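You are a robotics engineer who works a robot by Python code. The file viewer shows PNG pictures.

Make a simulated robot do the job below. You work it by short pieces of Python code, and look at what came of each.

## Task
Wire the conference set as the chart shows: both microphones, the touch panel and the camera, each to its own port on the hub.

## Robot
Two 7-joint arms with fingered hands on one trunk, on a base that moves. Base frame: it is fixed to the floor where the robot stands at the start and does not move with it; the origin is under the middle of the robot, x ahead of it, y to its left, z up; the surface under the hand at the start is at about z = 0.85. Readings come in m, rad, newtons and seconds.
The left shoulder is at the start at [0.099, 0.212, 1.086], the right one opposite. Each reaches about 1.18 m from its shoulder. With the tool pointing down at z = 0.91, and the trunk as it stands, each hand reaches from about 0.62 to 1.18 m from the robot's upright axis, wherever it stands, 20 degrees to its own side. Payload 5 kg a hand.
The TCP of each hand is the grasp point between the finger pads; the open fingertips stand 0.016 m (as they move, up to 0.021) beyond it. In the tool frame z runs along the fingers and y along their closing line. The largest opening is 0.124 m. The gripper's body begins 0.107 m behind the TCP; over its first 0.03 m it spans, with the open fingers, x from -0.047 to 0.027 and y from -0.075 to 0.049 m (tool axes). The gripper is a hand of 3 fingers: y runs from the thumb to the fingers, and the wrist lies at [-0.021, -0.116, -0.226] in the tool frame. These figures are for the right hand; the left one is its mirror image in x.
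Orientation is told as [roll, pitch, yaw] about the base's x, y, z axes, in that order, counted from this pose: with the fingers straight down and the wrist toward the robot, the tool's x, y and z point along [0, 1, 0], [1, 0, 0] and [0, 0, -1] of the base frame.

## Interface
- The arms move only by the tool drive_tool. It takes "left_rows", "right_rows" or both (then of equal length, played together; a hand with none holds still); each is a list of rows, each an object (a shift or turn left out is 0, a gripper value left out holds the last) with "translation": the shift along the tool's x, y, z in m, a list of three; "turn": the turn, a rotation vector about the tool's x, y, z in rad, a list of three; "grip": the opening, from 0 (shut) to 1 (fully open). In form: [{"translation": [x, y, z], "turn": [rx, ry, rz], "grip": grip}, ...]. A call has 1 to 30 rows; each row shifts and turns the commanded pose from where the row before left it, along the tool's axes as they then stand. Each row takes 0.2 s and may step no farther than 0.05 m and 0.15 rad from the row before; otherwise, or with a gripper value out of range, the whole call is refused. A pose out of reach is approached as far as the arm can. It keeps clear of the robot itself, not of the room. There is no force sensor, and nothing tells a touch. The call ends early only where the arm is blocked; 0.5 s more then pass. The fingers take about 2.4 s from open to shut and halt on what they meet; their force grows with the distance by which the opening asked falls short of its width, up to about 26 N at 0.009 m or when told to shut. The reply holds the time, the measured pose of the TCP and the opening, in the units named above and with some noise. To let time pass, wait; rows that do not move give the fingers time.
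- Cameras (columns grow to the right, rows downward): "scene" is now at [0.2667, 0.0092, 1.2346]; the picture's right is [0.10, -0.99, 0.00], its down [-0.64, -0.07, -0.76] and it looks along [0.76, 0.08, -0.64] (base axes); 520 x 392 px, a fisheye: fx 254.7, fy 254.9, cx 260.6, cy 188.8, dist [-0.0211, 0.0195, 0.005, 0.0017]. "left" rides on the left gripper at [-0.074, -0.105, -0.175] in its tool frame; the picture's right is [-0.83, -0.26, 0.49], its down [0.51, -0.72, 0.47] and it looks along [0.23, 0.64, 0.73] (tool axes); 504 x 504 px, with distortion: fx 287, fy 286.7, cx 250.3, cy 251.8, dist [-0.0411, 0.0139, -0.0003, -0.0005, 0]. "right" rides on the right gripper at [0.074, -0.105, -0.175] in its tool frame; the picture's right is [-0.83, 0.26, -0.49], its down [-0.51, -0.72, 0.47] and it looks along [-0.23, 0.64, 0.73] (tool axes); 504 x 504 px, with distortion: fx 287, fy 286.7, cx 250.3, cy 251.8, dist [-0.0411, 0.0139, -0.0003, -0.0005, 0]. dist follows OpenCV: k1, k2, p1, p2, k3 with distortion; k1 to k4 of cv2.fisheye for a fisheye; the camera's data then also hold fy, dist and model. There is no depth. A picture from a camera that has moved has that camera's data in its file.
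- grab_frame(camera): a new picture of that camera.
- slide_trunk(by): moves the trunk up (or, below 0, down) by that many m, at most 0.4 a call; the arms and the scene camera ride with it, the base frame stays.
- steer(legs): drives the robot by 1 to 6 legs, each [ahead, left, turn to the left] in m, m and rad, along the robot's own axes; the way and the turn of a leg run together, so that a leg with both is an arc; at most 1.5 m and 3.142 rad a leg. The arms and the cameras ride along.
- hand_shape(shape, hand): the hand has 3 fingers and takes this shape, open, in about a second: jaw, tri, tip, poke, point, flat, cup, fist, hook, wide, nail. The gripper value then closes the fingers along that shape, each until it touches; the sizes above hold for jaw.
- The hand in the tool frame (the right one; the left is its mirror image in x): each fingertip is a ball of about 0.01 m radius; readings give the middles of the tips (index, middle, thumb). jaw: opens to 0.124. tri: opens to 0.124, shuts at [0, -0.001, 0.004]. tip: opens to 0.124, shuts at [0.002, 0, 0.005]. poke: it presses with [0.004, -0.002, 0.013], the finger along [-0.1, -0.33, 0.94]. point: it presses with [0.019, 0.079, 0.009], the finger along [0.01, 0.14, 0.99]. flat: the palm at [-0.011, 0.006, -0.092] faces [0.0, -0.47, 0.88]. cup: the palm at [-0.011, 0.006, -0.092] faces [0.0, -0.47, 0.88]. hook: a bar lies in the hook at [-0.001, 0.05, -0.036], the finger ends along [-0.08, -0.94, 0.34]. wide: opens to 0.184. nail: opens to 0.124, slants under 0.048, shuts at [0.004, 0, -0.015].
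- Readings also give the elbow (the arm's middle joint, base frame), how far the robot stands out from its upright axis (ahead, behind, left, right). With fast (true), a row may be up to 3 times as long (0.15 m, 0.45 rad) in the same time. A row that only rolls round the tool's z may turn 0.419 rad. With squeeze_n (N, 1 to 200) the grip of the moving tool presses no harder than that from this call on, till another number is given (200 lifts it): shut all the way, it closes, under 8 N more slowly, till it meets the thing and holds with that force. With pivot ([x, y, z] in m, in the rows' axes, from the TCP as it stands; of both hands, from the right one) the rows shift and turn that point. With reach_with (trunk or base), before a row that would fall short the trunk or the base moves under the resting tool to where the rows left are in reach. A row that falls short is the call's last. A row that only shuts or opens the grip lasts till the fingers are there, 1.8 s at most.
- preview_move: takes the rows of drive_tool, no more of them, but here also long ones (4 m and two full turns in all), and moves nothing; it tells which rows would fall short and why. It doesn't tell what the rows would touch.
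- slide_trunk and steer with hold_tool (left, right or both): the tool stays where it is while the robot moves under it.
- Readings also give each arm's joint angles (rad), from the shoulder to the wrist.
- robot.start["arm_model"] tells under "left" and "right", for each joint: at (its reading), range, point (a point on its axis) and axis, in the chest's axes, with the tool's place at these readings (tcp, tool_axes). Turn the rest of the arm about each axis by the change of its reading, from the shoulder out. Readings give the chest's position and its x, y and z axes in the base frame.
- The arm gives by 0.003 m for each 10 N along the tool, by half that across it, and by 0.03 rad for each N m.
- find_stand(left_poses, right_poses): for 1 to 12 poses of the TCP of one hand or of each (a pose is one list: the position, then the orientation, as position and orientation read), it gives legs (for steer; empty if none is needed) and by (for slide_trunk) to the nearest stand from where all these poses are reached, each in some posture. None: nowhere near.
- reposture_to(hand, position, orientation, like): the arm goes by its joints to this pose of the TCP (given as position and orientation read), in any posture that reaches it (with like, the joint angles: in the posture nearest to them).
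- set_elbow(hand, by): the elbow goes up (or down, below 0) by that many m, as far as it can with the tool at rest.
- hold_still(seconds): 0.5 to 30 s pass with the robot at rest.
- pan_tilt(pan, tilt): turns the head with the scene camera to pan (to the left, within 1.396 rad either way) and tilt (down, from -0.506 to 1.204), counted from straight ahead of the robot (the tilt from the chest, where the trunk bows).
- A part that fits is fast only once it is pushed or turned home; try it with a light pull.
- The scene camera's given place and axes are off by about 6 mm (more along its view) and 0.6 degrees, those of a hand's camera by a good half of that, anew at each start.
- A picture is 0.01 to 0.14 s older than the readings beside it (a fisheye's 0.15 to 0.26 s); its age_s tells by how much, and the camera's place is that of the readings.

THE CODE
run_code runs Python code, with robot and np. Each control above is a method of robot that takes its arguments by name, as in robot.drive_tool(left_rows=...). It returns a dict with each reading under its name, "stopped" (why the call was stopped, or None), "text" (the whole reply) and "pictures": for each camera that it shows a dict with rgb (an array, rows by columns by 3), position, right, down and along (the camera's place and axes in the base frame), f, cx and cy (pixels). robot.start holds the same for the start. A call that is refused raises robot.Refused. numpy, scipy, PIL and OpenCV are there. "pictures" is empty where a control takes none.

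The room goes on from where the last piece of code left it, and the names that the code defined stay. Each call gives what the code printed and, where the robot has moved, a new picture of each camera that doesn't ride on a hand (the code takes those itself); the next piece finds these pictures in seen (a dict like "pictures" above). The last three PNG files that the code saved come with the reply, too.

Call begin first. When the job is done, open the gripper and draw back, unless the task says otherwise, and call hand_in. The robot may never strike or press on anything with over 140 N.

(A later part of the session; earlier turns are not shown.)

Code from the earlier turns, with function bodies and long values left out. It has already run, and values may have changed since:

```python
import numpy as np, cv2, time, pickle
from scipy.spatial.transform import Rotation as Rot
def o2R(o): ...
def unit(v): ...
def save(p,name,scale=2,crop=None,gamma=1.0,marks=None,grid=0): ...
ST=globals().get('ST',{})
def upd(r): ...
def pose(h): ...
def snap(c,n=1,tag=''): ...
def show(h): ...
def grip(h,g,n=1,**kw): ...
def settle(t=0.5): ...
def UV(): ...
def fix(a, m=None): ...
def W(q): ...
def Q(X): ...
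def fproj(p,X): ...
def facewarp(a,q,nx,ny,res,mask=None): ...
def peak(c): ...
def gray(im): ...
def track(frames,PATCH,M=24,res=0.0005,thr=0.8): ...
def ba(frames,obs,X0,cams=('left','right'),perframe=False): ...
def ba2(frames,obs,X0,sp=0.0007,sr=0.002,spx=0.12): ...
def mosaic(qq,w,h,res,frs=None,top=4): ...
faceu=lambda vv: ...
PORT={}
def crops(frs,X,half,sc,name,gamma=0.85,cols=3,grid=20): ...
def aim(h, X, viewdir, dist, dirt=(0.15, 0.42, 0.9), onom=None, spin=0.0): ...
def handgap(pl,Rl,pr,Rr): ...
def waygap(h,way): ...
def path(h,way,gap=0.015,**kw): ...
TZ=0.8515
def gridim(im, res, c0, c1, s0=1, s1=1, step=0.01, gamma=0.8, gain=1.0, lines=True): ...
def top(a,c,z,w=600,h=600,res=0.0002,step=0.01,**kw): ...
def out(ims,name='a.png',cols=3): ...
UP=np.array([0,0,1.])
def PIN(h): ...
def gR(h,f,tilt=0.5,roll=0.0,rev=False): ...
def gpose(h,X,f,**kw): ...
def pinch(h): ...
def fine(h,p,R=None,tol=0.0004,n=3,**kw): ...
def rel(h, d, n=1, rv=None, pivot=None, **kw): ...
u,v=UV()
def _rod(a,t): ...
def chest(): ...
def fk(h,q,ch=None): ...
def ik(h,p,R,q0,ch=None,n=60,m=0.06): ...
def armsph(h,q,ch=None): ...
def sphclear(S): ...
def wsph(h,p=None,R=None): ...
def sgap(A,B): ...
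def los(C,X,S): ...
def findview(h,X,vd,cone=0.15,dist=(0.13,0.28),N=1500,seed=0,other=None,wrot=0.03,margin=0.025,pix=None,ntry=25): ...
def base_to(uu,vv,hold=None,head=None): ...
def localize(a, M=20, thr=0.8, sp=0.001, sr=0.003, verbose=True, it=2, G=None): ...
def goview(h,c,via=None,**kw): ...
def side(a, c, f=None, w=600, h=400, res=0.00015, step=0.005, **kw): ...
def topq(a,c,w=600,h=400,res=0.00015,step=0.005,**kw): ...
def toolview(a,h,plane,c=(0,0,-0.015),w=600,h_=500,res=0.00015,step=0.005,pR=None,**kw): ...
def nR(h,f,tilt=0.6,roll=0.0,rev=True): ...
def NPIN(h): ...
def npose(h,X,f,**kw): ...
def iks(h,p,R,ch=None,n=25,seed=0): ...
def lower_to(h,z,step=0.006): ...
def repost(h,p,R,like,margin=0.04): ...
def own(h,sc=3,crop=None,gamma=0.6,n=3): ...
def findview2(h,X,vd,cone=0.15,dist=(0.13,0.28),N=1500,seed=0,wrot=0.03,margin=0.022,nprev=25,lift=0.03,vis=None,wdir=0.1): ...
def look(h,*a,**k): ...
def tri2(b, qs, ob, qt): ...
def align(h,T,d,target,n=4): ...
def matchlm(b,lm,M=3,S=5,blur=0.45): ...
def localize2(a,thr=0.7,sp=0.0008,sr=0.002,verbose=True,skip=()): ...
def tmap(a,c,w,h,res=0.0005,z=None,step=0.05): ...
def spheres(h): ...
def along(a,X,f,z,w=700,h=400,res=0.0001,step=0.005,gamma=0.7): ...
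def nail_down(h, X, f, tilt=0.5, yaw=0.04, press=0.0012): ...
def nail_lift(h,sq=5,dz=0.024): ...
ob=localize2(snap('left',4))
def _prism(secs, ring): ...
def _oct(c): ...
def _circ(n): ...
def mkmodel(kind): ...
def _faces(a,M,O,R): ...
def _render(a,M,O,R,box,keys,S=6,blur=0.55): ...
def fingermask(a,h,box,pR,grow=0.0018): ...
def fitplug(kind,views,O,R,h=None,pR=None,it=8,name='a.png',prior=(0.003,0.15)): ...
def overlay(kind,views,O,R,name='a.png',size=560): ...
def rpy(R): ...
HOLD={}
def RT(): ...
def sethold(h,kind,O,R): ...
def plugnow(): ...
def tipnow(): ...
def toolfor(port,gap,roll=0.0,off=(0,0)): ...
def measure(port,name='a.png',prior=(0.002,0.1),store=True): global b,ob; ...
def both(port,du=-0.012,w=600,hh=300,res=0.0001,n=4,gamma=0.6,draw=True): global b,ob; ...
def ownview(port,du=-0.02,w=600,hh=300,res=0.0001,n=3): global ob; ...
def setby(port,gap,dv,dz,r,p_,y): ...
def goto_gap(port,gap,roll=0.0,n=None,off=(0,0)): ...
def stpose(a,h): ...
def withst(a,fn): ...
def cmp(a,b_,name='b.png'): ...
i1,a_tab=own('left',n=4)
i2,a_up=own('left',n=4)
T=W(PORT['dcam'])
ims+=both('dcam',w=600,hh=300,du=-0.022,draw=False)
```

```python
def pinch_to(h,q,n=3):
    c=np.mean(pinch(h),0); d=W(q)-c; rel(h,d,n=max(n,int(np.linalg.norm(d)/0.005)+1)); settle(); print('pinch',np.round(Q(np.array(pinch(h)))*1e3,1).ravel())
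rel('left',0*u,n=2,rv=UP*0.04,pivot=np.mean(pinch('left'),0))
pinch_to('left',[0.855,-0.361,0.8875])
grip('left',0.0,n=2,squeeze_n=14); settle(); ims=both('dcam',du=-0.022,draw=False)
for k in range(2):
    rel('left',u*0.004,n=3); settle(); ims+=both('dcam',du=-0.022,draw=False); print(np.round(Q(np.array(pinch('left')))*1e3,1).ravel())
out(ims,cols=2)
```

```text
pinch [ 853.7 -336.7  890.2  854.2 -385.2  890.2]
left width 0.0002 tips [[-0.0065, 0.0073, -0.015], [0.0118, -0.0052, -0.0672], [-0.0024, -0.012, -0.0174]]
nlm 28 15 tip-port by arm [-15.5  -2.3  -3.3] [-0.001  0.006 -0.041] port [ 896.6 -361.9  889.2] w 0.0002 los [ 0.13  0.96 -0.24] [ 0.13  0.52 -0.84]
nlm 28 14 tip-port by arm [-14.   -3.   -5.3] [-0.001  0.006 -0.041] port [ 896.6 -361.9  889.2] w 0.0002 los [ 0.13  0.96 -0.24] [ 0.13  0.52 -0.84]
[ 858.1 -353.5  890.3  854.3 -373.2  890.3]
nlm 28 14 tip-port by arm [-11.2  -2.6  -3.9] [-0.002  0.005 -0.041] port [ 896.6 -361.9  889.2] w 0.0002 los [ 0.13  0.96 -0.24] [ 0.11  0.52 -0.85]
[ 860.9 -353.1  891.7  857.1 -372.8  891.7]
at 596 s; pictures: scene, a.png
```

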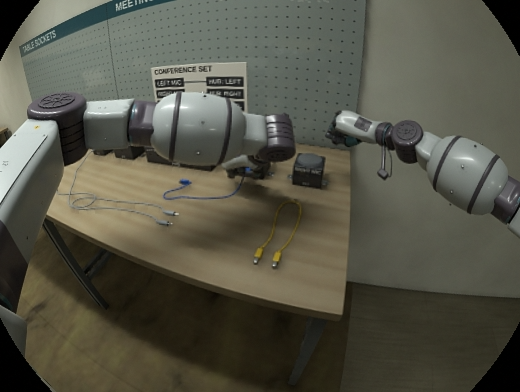

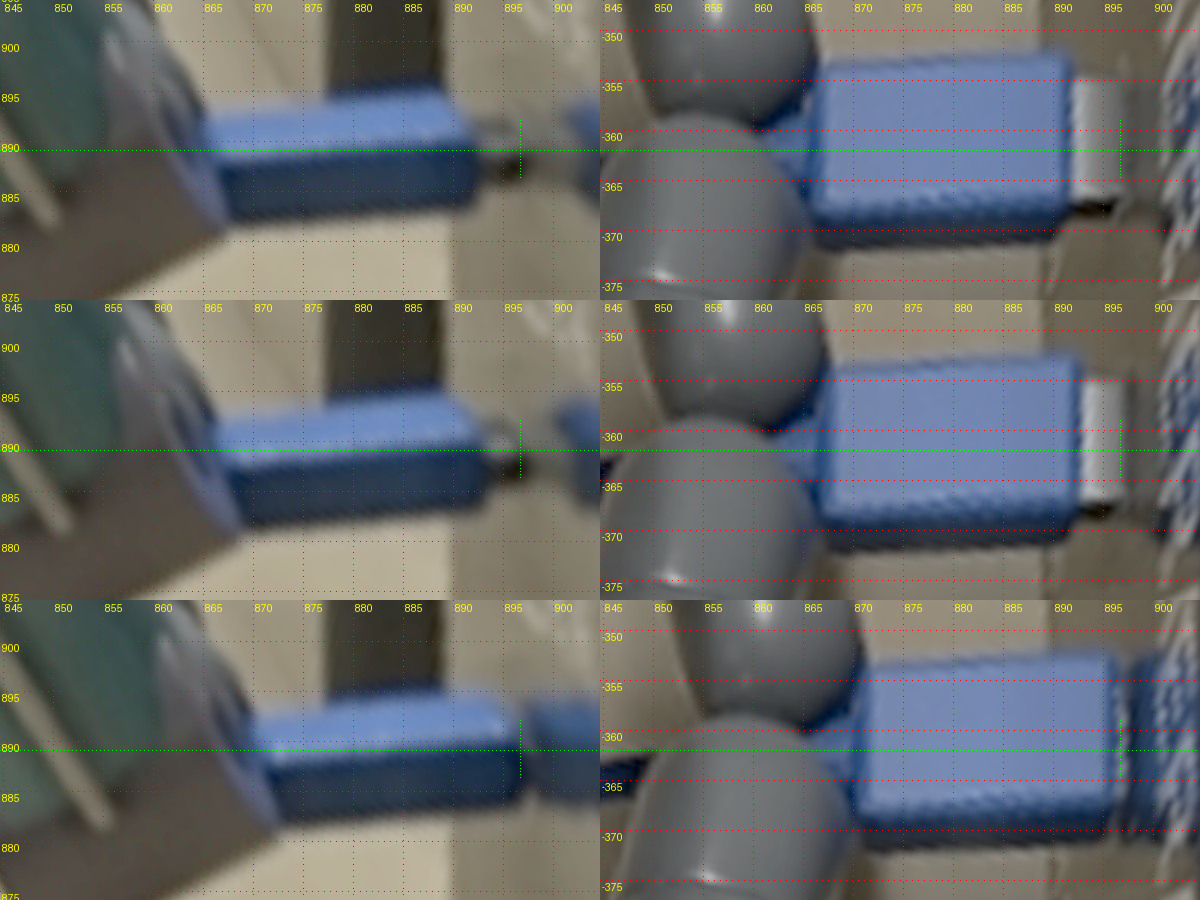

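```python
rel('left',W([0.003,0.001,0.001]),n=3); settle(); ims=both('dcam',du=-0.022,draw=False)
rel('left',W([0.0015,0,0]),n=2); settle(); ims+=both('dcam',du=-0.022,draw=False)
rel('left',-u*0.004,n=2); grip('left',0.21,n=2,squeeze_n=200); rel('left',-u*0.004+UP*0.003,n=2); settle(); ims+=both('dcam',du=-0.022,draw=False)
out(ims,cols=2)
```

```text
nlm 28 15 tip-port by arm [-9.8 -2.2 -3.5] [-0.     0.006 -0.04 ] port [ 896.6 -361.9  889.2] w 0.0002 los [ 0.13  0.96 -0.24] [ 0.11  0.52 -0.85]
nlm 28 15 tip-port by arm [-9.7 -2.1 -3.1] [-0.     0.006 -0.042] port [ 896.6 -361.9  889.2] w 0.0002 los [ 0.13  0.96 -0.25] [ 0.11  0.52 -0.85]
left width 0.0278 tips [[-0.0052, 0.0228, -0.0142], [0.0126, -0.0053, -0.0573], [-0.003, -0.024, -0.017]]
nlm 28 15 tip-port by arm [-8.9 -1.6 -0.7] [-0.002  0.006 -0.04 ] port [ 896.6 -361.9  889.2] w 0.0274 los [ 0.13  0.96 -0.24] [ 0.1   0.51 -0.85]
at 601 s; pictures: scene, a.png
```

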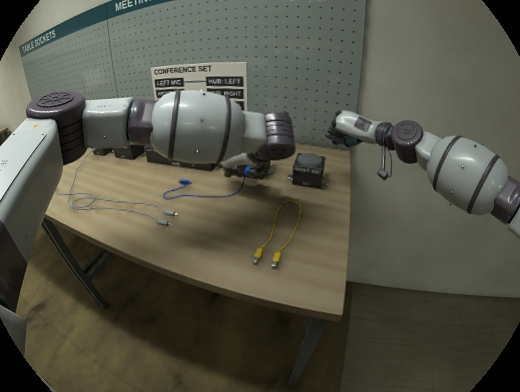

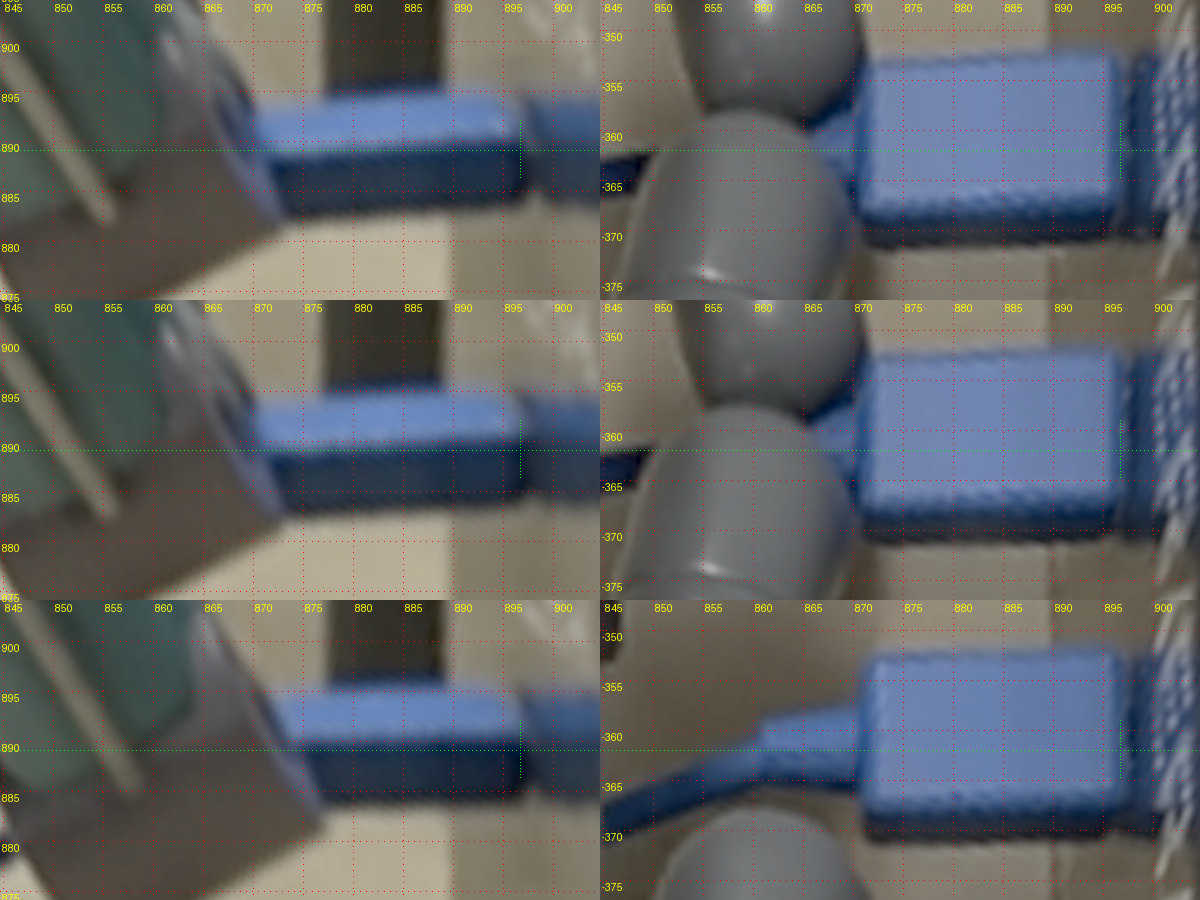

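```python
rel('left',-u*0.01+UP*0.03,n=3)
p,R=pose('right'); path('right',[(p+W([-0.08,-0.05,0.06]),R),(W([0.75,-0.80,1.10]),o2R([-0.3,-0.4,1.2]))]); show('right')
p,R=pose('left'); path('left',[(p+W([-0.05,0.0,0.04]),R),(W([0.77,-0.31,0.96]),o2R([-0.45,0.0,0.7]))])
base_to(0.0,-0.44); settle(); show('left')
a=snap('left',3); out([tmap(a,(0.76,-0.22),800,600,res=0.0004,z=TZ+0.004,step=0.02)]); save(a,'b.png',1.6,gamma=0.8)
```

```text
right at [ 0.8345 -0.7127  1.1015] err mm [1.2 0.1 1.5] rot [ 0.007  0.001 -0.002] w 0.0 clear 0.069 ('rmic', 2)
right p [ 0.8345 -0.7127  1.1015] o [-0.296, -0.406, 1.196] w 0.0 q [0.08, 2.208, 0.59, 2.002, 2.421, -0.25, -0.71] elb [0.4041, -1.1763, 1.3519] t 604.7
left at [ 0.799  -0.2235  0.9598] err mm [-0.4  0.1 -0.2] rot [ 0.004 -0.     0.003] w 0.0274 clear 0.029 ('camera', 5)
base [-0.0025 -0.4424  0.    ] 0.11
left p [ 0.7789 -0.0396  0.9587] o [-0.449, -0.001, 0.705] w 0.0274 q [-0.536, 1.93, 1.19, 2.065, 1.042, -1.075, 1.756] elb [0.2574, 0.2339, 1.1725] t 611.0
at 611 s; pictures: scene, a.png, b.png
```

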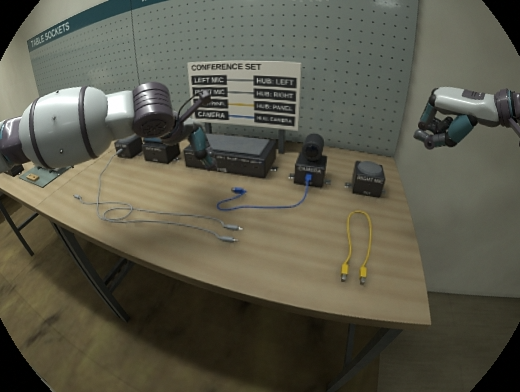

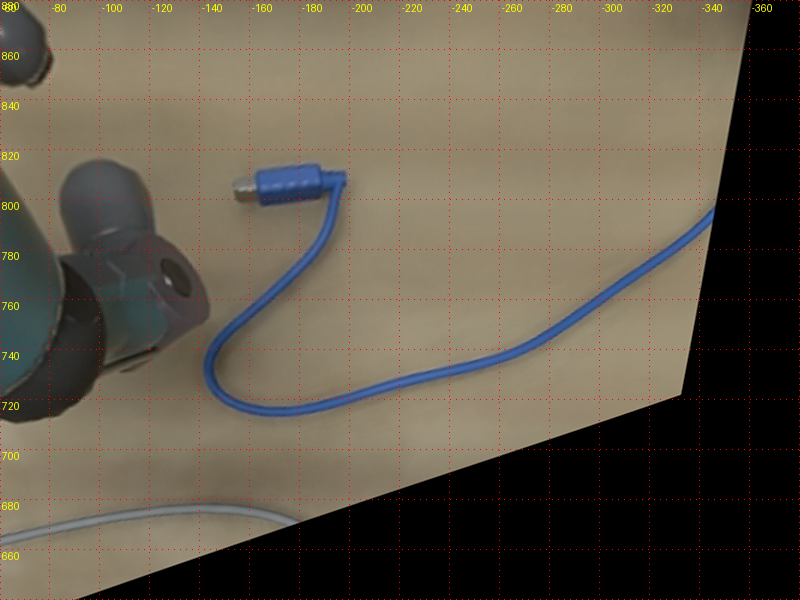

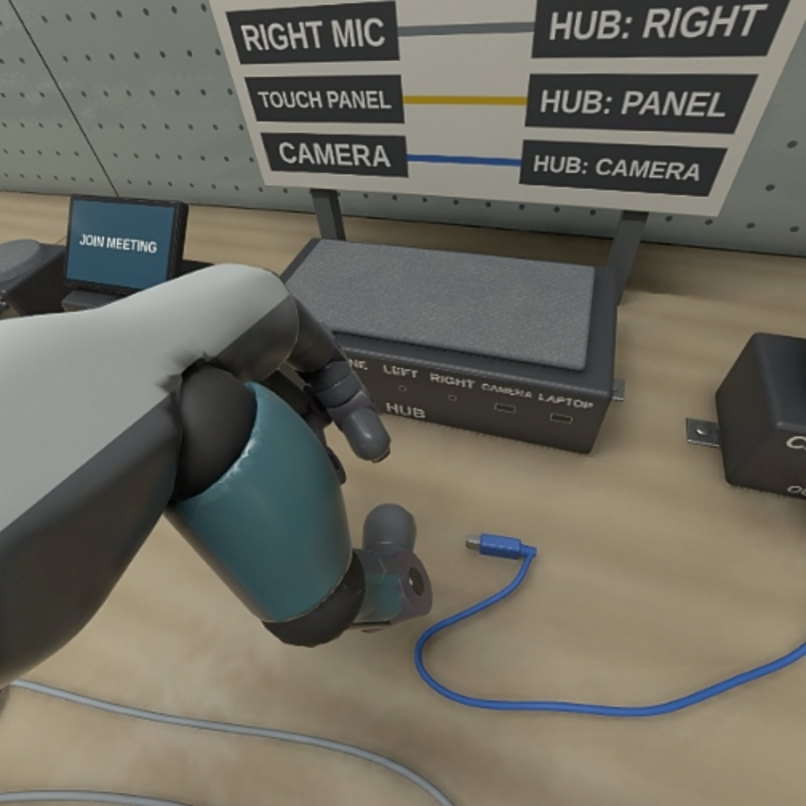

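```python
upd(robot.hand_shape(shape='tip',hand='left')); grip('left',0.16,n=2)
f=unit(W([-0.08,1,0])); Xb=W([0.8025,-0.176,TZ+0.0122])
pg,Rg=gpose('left',Xb,f,tilt=0.0)
path('left',[(pg+UP*0.06+v*0.03,Rg),(pg+UP*0.03+v*0.02,Rg)]); settle(); show('left')
a=fix(snap('left',3)); out([along(a,Xb,f,TZ+0.0155)])
```

```text
left width 0.0178 tips [[-0.0018, 0.0198, 0.0057], [0.013, -0.0047, -0.0558], [0.0002, -0.0215, 0.0044]]
left at [ 0.8139 -0.0653  0.8966] err mm [-0.4  0.  -1.3] rot [ 0.004 -0.002  0.003] w 0.0178 clear 0.030 ('table', 2)
left p [ 0.8137 -0.0651  0.897 ] o [-0.001, -0.067, 0.28] w 0.0178 q [-0.562, 2.142, 1.093, 1.939, 1.023, -1.07, 1.29] elb [0.3439, 0.1937, 1.1997] t 617.9
at 618 s; pictures: scene, a.png
```

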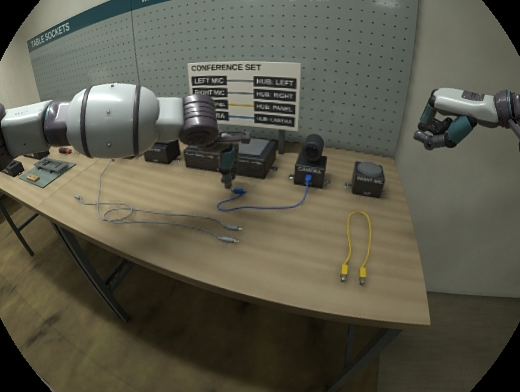

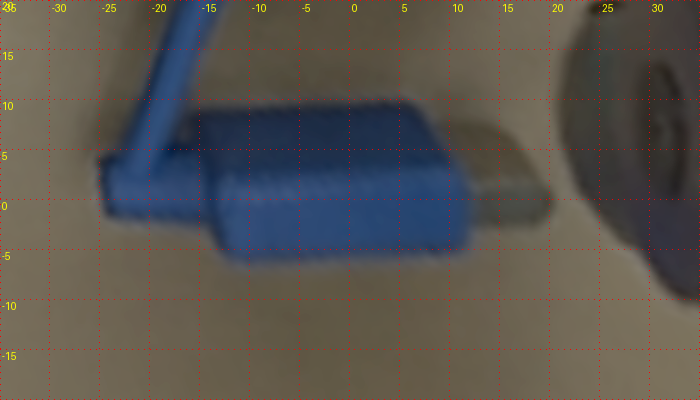

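```python
l=np.cross(UP,f); pg,Rg=gpose('left',Xb-l*0.002,Rot.from_rotvec([0,0,0.03]).as_matrix()@f,tilt=0.0)
fine('left',pg+UP*0.02,Rg,n=2); lower_to('left',TZ+0.0122)
grip('left',0.0,n=2,squeeze_n=7); settle(); i0,a=own('left')
rel('left',UP*0.015,n=3); settle(); print(ST['left_grip_width'])
p2,R2=gpose('left',W([0.82,-0.16,TZ+0.0122]),W([1,-0.1,0]),tilt=0.0)
path('left',[(p2+UP*0.015,R2)],step=0.01,rot=0.08,margin=0.005); settle(); lower_to('left',TZ+0.013); show('left')
grip('left',0.2,n=2,squeeze_n=200); settle(); i1,a=own('left'); out([i0,i1,along(fix(a),W([0.82,-0.16,0]),u,TZ+0.0155,w=600,h=600,res=0.00015)])
```

```text
left fine err [-1.5  0.1 -0.2] [-0.003 -0.002  0.002]
pinch (array([ 0.8373, -0.08  ,  0.8646]), array([ 0.7974, -0.0907,  0.8634]))
left width 0.0024 tips [[-0.0036, 0.0111, 0.0068], [0.0128, -0.0055, -0.0653], [-0.0004, -0.0147, 0.0039]]
0.0016
left at [ 0.8334 -0.069   0.8828] err mm [-0.9 -0.1 -0.1] rot [ 0.    -0.002 -0.001] w 0.0023 clear 0.016 ('table', 2)
pinch (array([ 0.8305, -0.0797,  0.8637]), array([ 0.8319, -0.0554,  0.865 ]))
left p [ 0.8334 -0.0688  0.8686] o [-0.002, -0.062, -1.471] w 0.0025 q [-0.89, 2.269, 1.417, 1.297, 2.321, -1.246, -1.311] elb [0.4123, 0.1599, 1.1243] t 633.6
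left width 0.0268 tips [[-0.0014, 0.0233, 0.0052], [0.0126, -0.0053, -0.0573], [0.0002, -0.0242, 0.0041]]
at 636 s; pictures: scene, a.png
```

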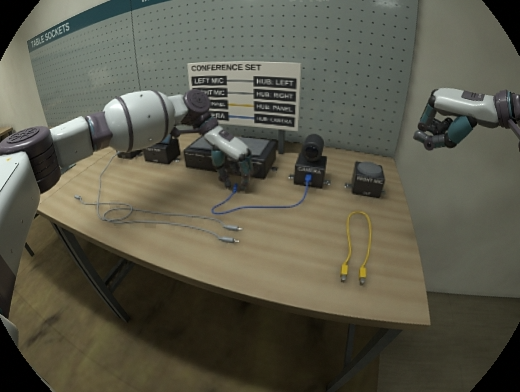

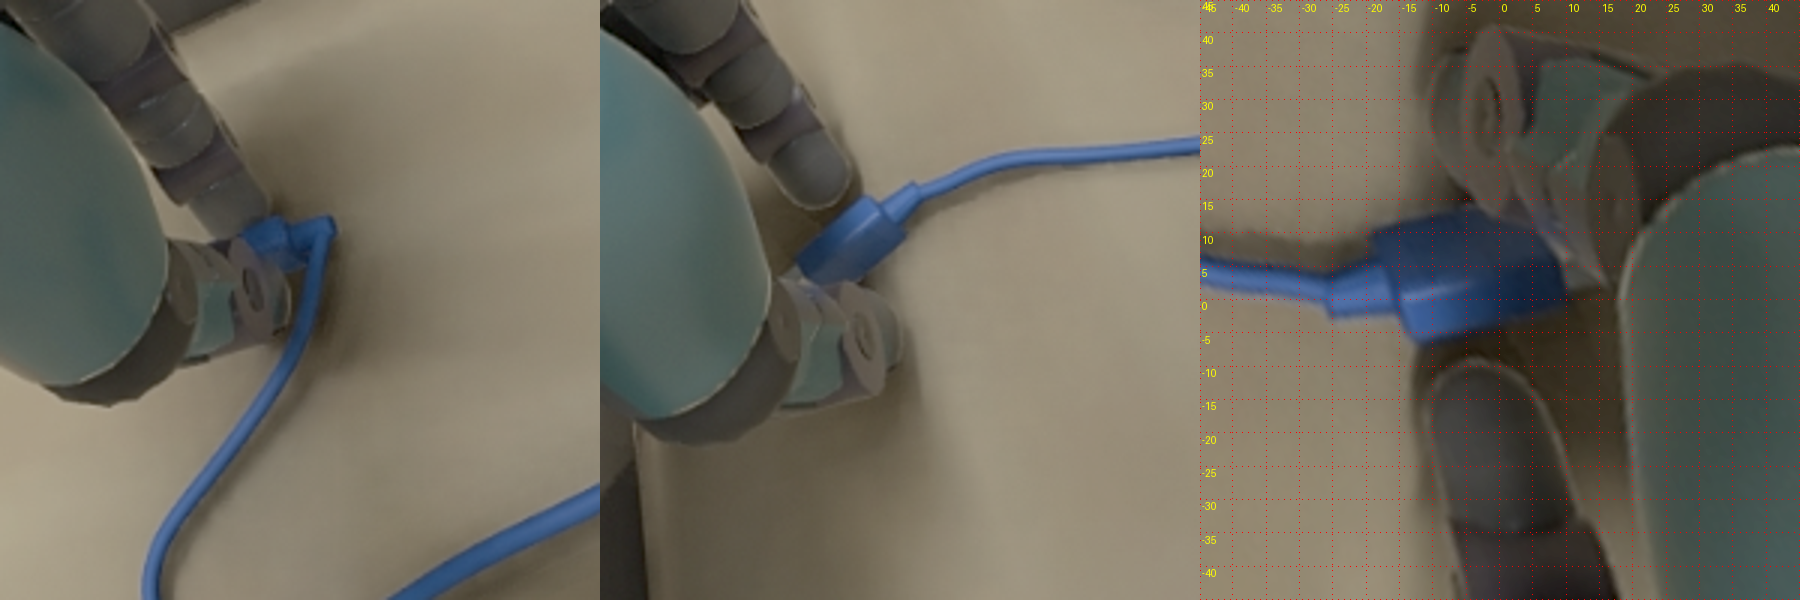

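```python
grip('left',0.35,n=2); rel('left',UP*0.0045-u*0.003); settle(); print(np.round(Q(np.array(pinch('left')))*1e3,1))
th=Q(pinch('left')[1]); d=(-0.1605+0.004+0.0105)-th[1]
rel('left',v*(d+0.002),n=4); ims=[]
for k in range(3):
    rel('left',-v*0.006-UP*0.0008,n=3); settle(); ims.append(own('left')[0]); print(np.round(Q(pinch('left')[1])*1e3,1))
out(ims)
```

```text
left width 0.0424 tips [[-0.0014, 0.0311, 0.0051], [0.0124, -0.0037, -0.056], [0.0002, -0.0329, 0.0047]]
[[ 817.5 -191.   870.2]
 [ 819.7 -127.1  866.7]]
[ 819.9 -149.6  866.8]
[ 819.1 -156.1  864.3]
[ 818.6 -162.6  865.1]
at 644 s; pictures: scene, a.png
```

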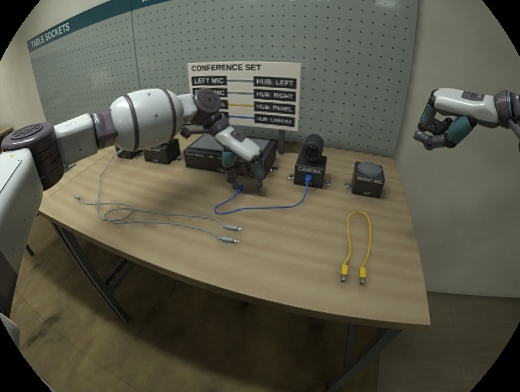

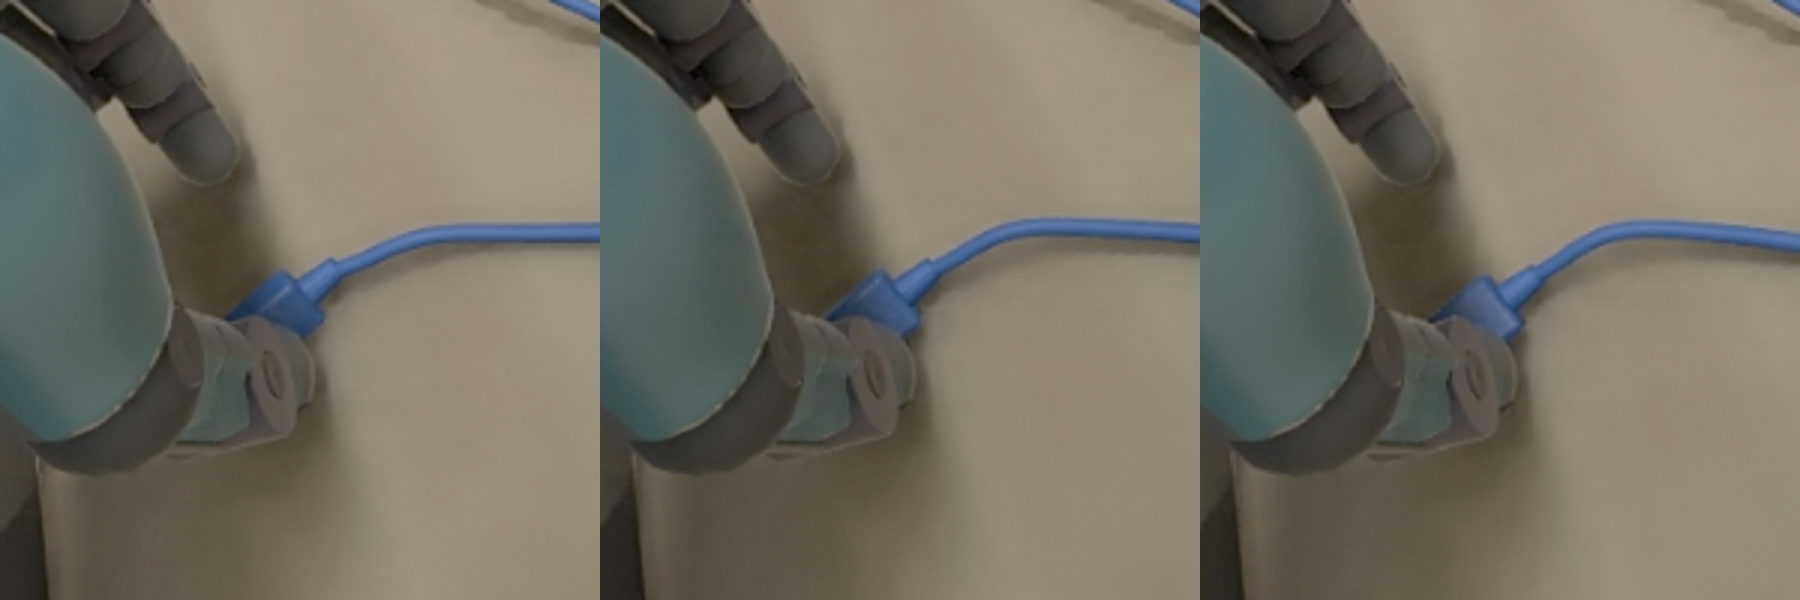

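```python
rel('left',UP*0.012-v*0.003,n=3); rel('left',UP*0.02+v*0.03-u*0.01,n=3); settle()
i0,a=own('left'); a=fix(a); bb=fix(snap('right',3))
out([i0,along(a,W([0.82,-0.175,0]),u,TZ+0.008,w=600,h=600,res=0.00015)])
```

```text
at 646 s; pictures: scene, a.png
```

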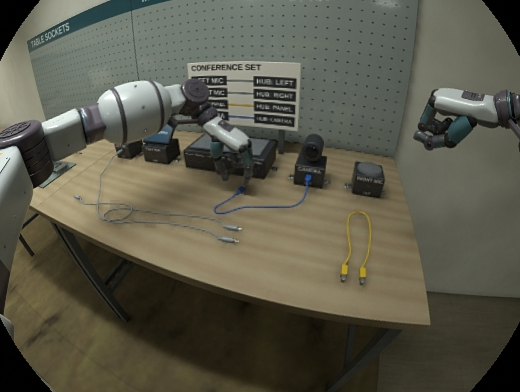

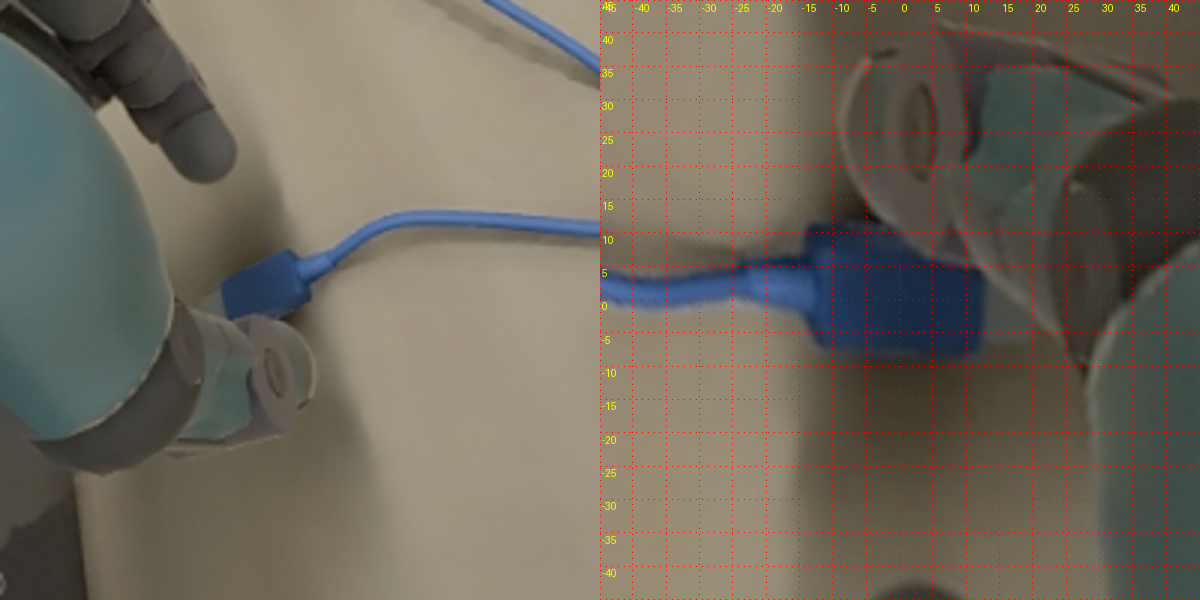

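```python
p,R=pose('left')
Xf=W([0.8315,-0.175,0]); pg,Rg=npose('left',Xf-u*0.0175+UP*(TZ+0.0105),u,tilt=0.5)
path('left',[(W([0.78,-0.14,0.95]),R),(W([0.78,-0.12,0.95]),o2R([-0.2,0,0.1])),(pg+UP*0.07-u*0.02,Rg)]); show('left')
upd(robot.hand_shape(shape='nail',hand='left')); grip('left',0.22,n=2)
path('left',[(pg+UP*0.02-u*0.014,Rg)],margin=0.005); settle(); show('left')
a=fix(snap('left',4)); out([along(a,Xf-u*0.01,u,TZ+0.008)])
look('right',W(PORT['camera'])-u*0.01,W([0.12,1,-0.24]),dist=(0.3,0.48),cone=0.08,N=2500,wdir=0.3)
save(snap('right'),'b.png',1.2,gamma=0.8)
```

```text
left at [ 0.8126 -0.0868  0.9185] err mm [ 0.4 -1.4  2. ] rot [ 0.001  0.001 -0.003] w 0.0436 clear 0.040 ('table', 2)
left p [ 0.8126 -0.0868  0.9185] o [-0.499, -0.001, 1.678] w 0.0436 q [-0.648, 2.372, 1.18, 1.943, 1.045, -1.766, 2.864] elb [0.4375, 0.1286, 1.2068] t 654.2
left width 0.0284 tips [[-0.0052, 0.0244, -0.0149], [0.0133, -0.004, -0.0578], [-0.0034, -0.0239, -0.0169]]
left at [ 0.817  -0.0833  0.8657] err mm [-1.2  1.4 -0.8] rot [0.001 0.001 0.002] w 0.0283 clear 0.021 ('table', 2)
left p [ 0.8179 -0.0848  0.8662] o [-0.499, -0.002, 1.685] w 0.0283 q [-0.693, 2.389, 1.141, 1.922, 1.004, -1.724, 2.908] elb [0.4465, 0.1244, 1.1795] t 659.5
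view d=0.412 w [ 0.19  0.94 -0.3 ] pix [ 79. 156.] p [ 0.9754 -0.4067  1.0203] o [-0.85 -0.58  1.78] q [-1.13  2.54  1.85  1.42  2.14 -0.35 -1.43] [0, 0, 0, 0]
arm clear 0.124 [-1.073, 2.529, 1.735, 1.415, 2.337, -0.297, -1.559]
at 664 s; pictures: scene, a.png, b.png
```

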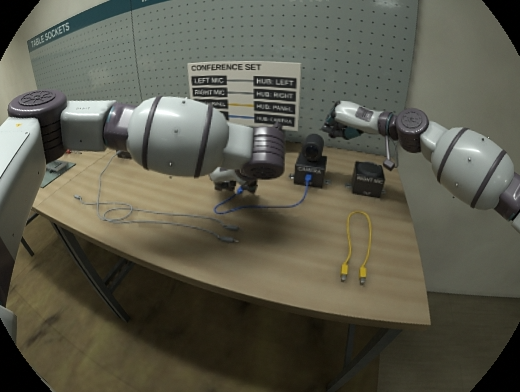

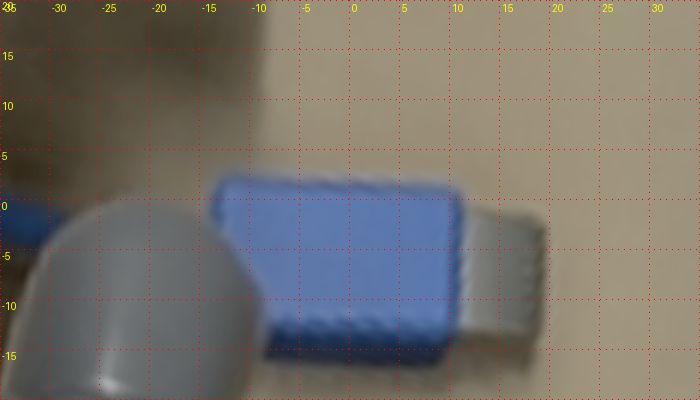

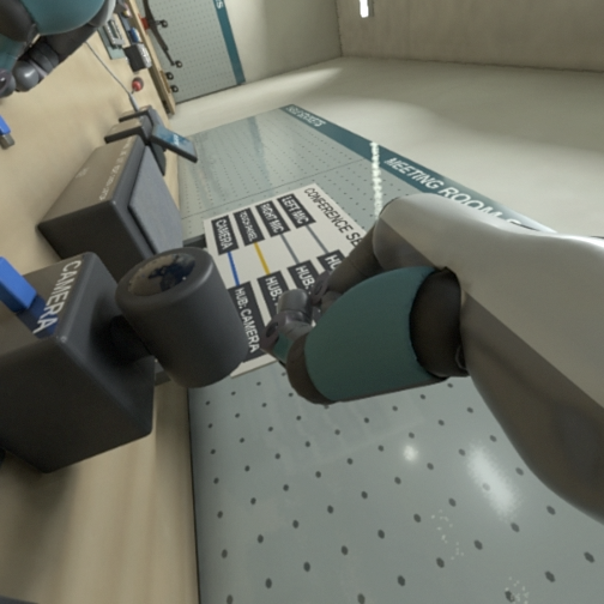

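```python
def pick(h,kind,Xfront,f,back=0.0185,yaw=0.07,tilt=0.5,sq=9,lift=0.034):
    global a_tab,a_up
    H={'usb':0.004,'rj':0.006,'jack':0.00575}[kind]
    nail_down(h,Xfront-f*back,f,yaw=yaw,tilt=tilt)
    grip(h,0.0,n=2,squeeze_n=5); grip(h,0.0,n=1,squeeze_n=sq); settle(); a_tab=snap(h,4)
    rel(h,UP*lift,n=6); settle(); a_up=snap(h,4); print(ST[h+'_fingertips'],ST[h+'_grip_width'])
    cmp(a_tab,a_up,'c.png')
    p,R=stpose(a_tab,h); O=np.r_[Xfront[:2],TZ+H]; Rp=np.c_[f,np.cross(UP,f),UP]
    c=np.mean([p+R@np.array(a_tab['st'][h+'_fingertips'][i]) for i in(0,2)],0); O=O+Rp[:,1]*((c-O)@Rp[:,1])
    for k in range(2): O,Rp=withst(a_tab,lambda:fitplug(kind,[fix(a_tab)],O,Rp,h,pR=(p,R),it=5,name='b.png',prior=(np.array([0.003,0.003,0.0001]),[0.002,0.002,0.2])))
    HOLD.update(h=h,kind=kind,O=R.T@(O-p-UP*0.001-Rp[:,0]*0.0005),R=R.T@Rp); print('in hand',np.round(HOLD['O']*1e3,1),HOLD['R'][:,0],rpy(Rp))
f=Rot.from_rotvec([0,0,-0.06]).as_matrix()@u
pick('left','usb',Xf+u*0.001-v*0.0063,f)
goto_gap('camera',0.015); goto_gap('camera',0.004)
out(both('camera'))
```

```text
left fine err [1.2 0.8 0.7] [ 0.001  0.001 -0.003]
down [ 0.6 -0.3  0.4] [10.4 11.6]
left width 0.0106 tips [[-0.006, 0.0129, -0.0136], [0.0124, -0.0048, -0.0662], [-0.0028, -0.0179, -0.0172]]
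left width 0.0092 tips [[-0.006, 0.0129, -0.0136], [0.013, -0.0031, -0.0701], [-0.004, -0.0178, -0.0164]]
[[-0.006, 0.0129, -0.0136], [0.0141, -0.0032, -0.0678], [-0.0032, -0.018, -0.0157]] 0.009
fit rms [16.6] sd [0.075 0.22  0.272 0.006 0.006 0.01 ]
fit rms [14.8] sd [0.063 0.19  0.267 0.006 0.006 0.009]
in hand [-15.4  -7.7  -0.9] [-0.871  -0.1266  0.4746] [-0.0014 -0.003  -0.1127]
nlm 35 11 tip-port by arm [-3.7  1.   1.4] [-0.002  0.    -0.004] port [ 896.3 -159.7  889.2] w 0.009 los [ 0.18  0.94 -0.3 ] [ 0.08  0.49 -0.87]
at 679 s; pictures: scene, c.png, b.png, a.png
```

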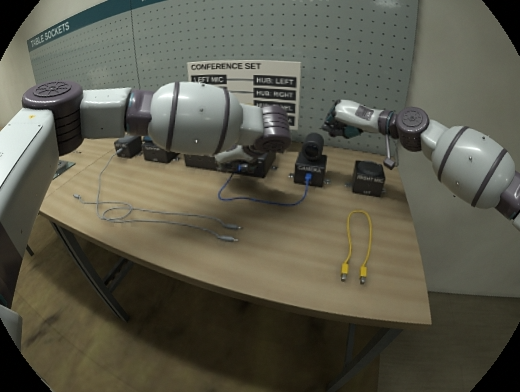

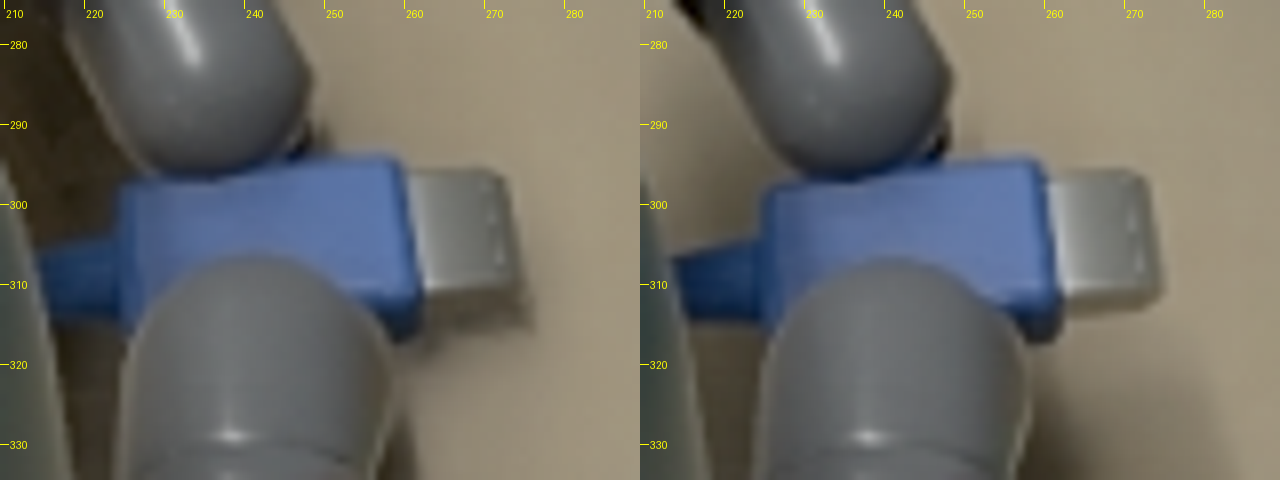

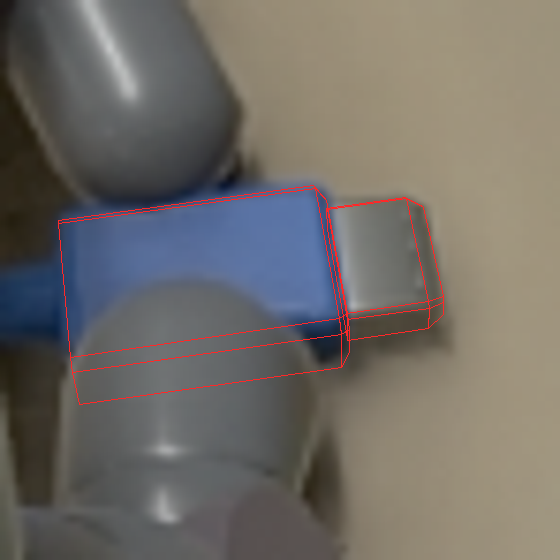

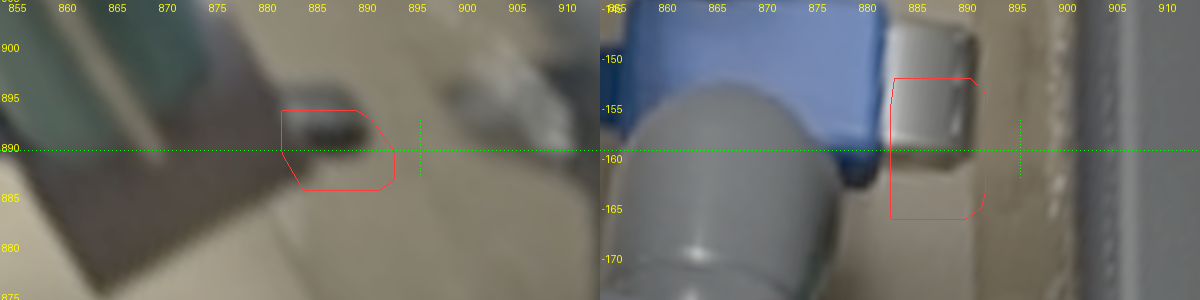

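```python
setby('camera',0.0052,0.0043,0.0016,0,0,-0.02)
goto_gap('camera',0.003)
out(both('camera')); cmp(a_up,ob)
```

```text
in hand [-14.6  -4.1  -1.6] [-0.869 -0.143  0.474]
nlm 34 9 tip-port by arm [-2.   0.3  2.1] [0.01  0.002 0.002] port [ 896.3 -159.7  889.2] w 0.009 los [ 0.18  0.94 -0.3 ] [ 0.06  0.52 -0.85]
at 681 s; pictures: scene, a.png, b.png
```

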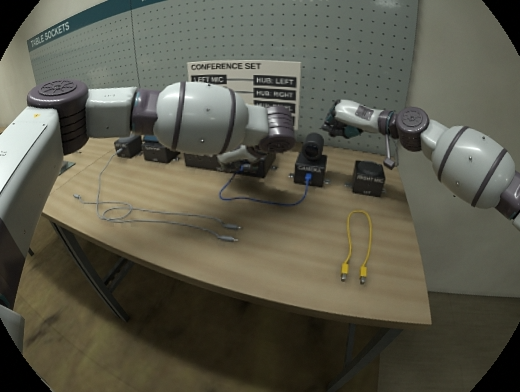

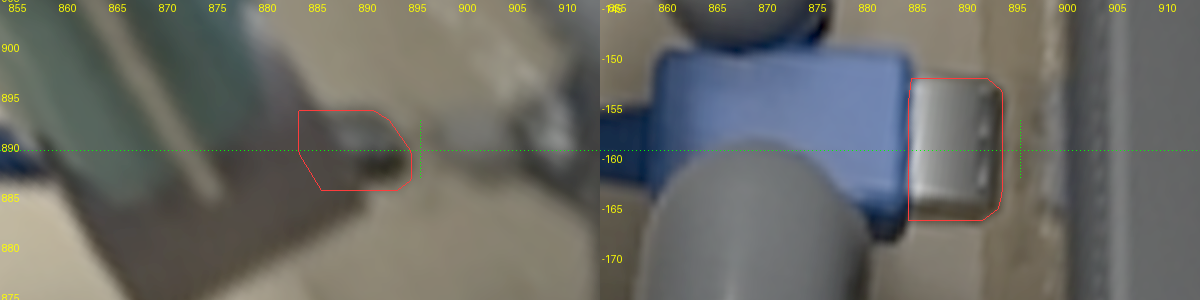

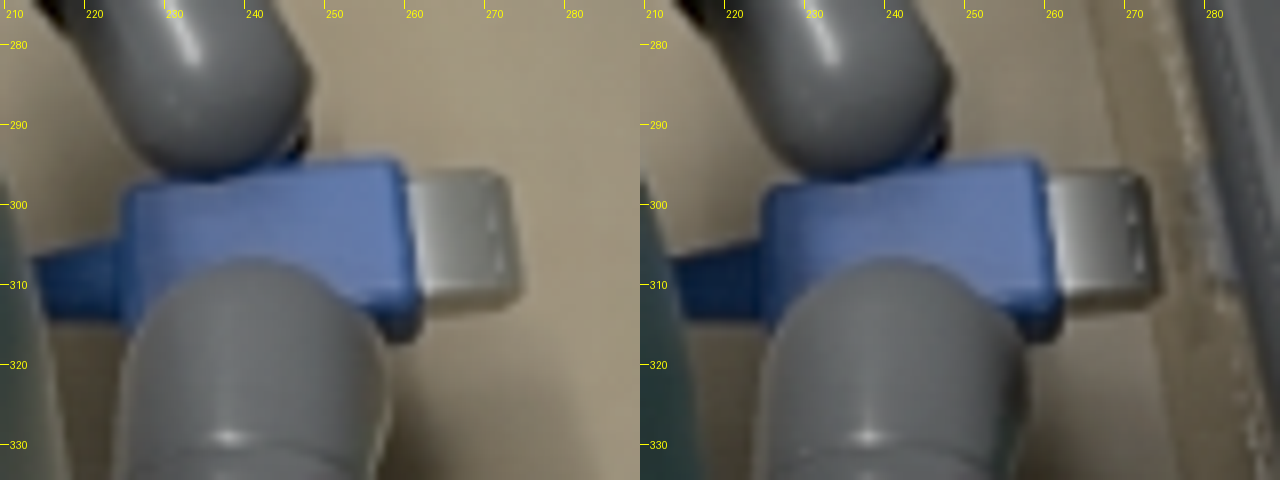

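```python
rel('left',W([0.001,0.0003,-0.0008]),n=2); settle(0.5); ims=both('camera',w=400,hh=240,du=-0.008)
out(ims,cols=2)
```

```text
nlm 35 9 tip-port by arm [-1.7  1.1 -0.8] [0.01  0.002 0.002] port [ 896.3 -159.7  889.2] w 0.009 los [ 0.19  0.94 -0.3 ] [ 0.08  0.52 -0.85]
at 682 s; pictures: scene, a.png
```

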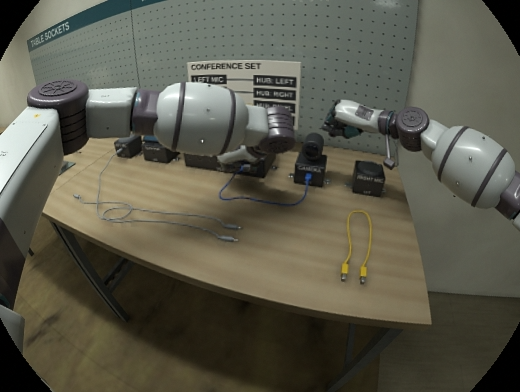

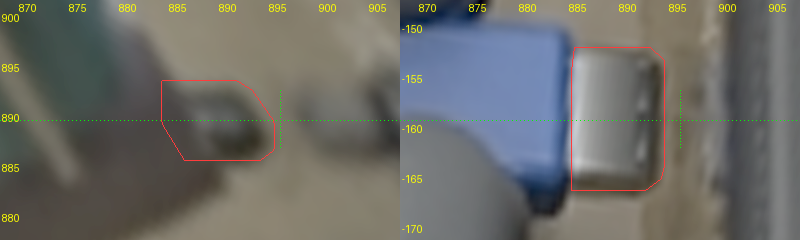

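```python
ims=[]
for k in range(4):
    rel('left',u*0.0015,n=2); settle(0.5); ims+=both('camera',w=400,hh=240,du=-0.008)
out(ims,cols=4); cmp(a_up,ob)
```

```text
nlm 34 7 tip-port by arm [-0.6  0.4 -0.2] [0.01  0.002 0.002] port [ 896.3 -159.7  889.2] w 0.009 los [ 0.19  0.94 -0.3 ] [ 0.07  0.52 -0.85]
nlm 34 8 tip-port by arm [ 0.8  0.9 -0.9] [0.009 0.001 0.001] port [ 896.3 -159.7  889.2] w 0.0094 los [ 0.19  0.94 -0.3 ] [ 0.06  0.52 -0.85]
nlm 32 7 tip-port by arm [ 1.7 -0.3 -0.9] [0.009 0.001 0.001] port [ 896.3 -159.7  889.2] w 0.0091 los [ 0.19  0.94 -0.3 ] [ 0.06  0.52 -0.85]
nlm 32 7 tip-port by arm [ 1.8 -0.3 -0.1] [0.009 0.001 0.001] port [ 896.3 -159.7  889.2] w 0.0091 los [ 0.19  0.94 -0.3 ] [ 0.05  0.52 -0.85]
at 687 s; pictures: scene, a.png, b.png
```

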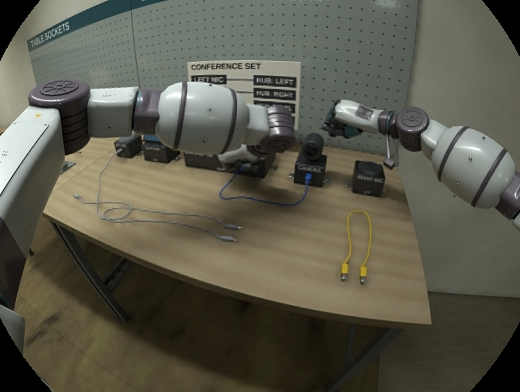

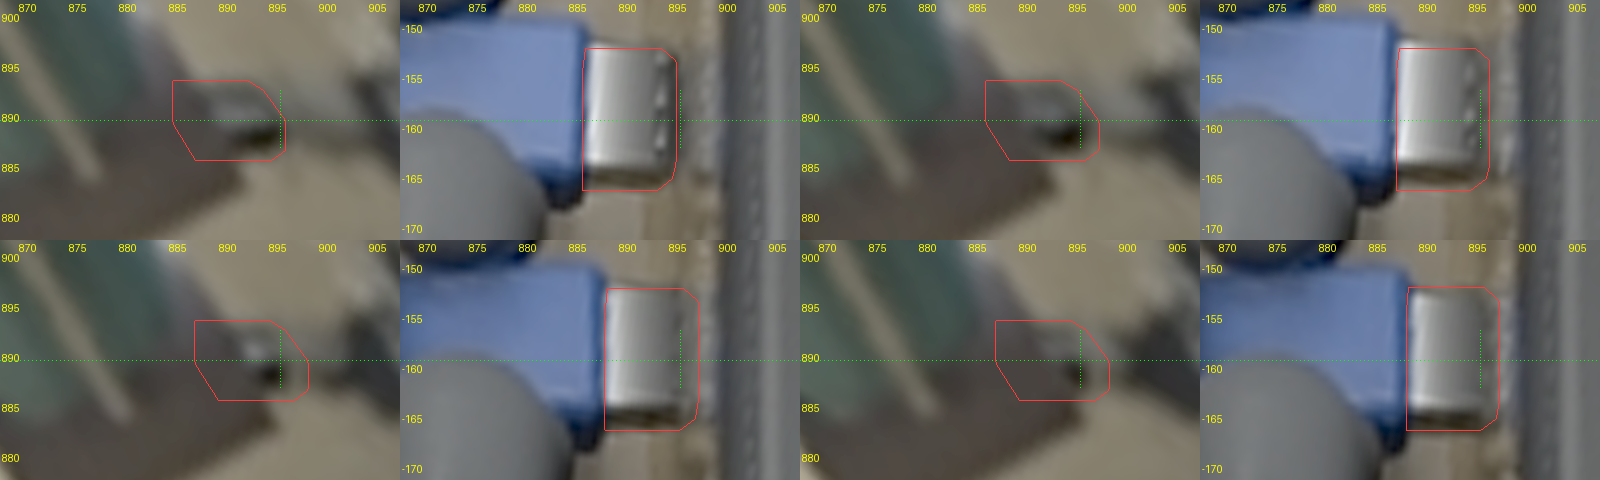

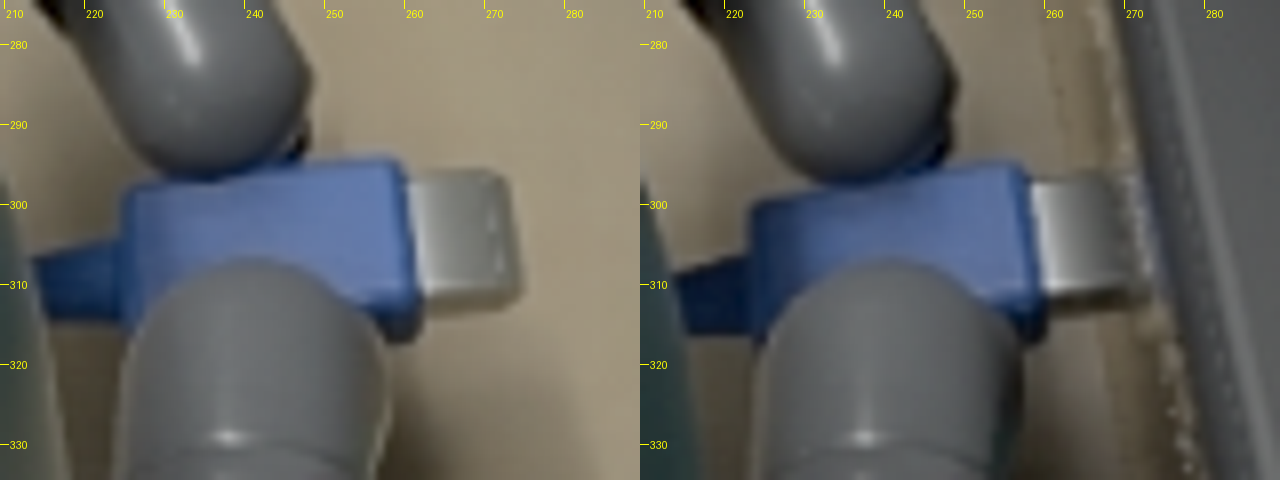

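```python
def wig(h,ds):
    p,R=pose(h); return upd(robot.drive_tool(**{h+'_rows':[{'translation':(R.T@W(d)).tolist()} for d in ds]}))
ims=[]
wig('left',[[0,0,-0.0005]]*2); settle(0.5); ims+=both('camera',w=400,hh=240,du=-0.008)
wig('left',[[0.0001,-0.0005,0]]*2+[[0.0001,0.0005,0]]*4+[[0.0001,-0.0005,0]]*2); settle(0.5); ims+=both('camera',w=400,hh=240,du=-0.008)
out(ims,cols=4); cmp(a_up,ob)
```

```text
nlm 33 7 tip-port by arm [ 2.3 -0.4 -0.5] [0.009 0.001 0.001] port [ 896.3 -159.7  889.2] w 0.0091 los [ 0.19  0.94 -0.3 ] [ 0.05  0.52 -0.85]
nlm 33 7 tip-port by arm [ 1.9  0.7 -1. ] [ 0.009  0.001 -0.001] port [ 896.3 -159.7  889.2] w 0.0086 los [ 0.19  0.93 -0.3 ] [ 0.05  0.52 -0.85]
at 691 s; pictures: scene, a.png, b.png
```

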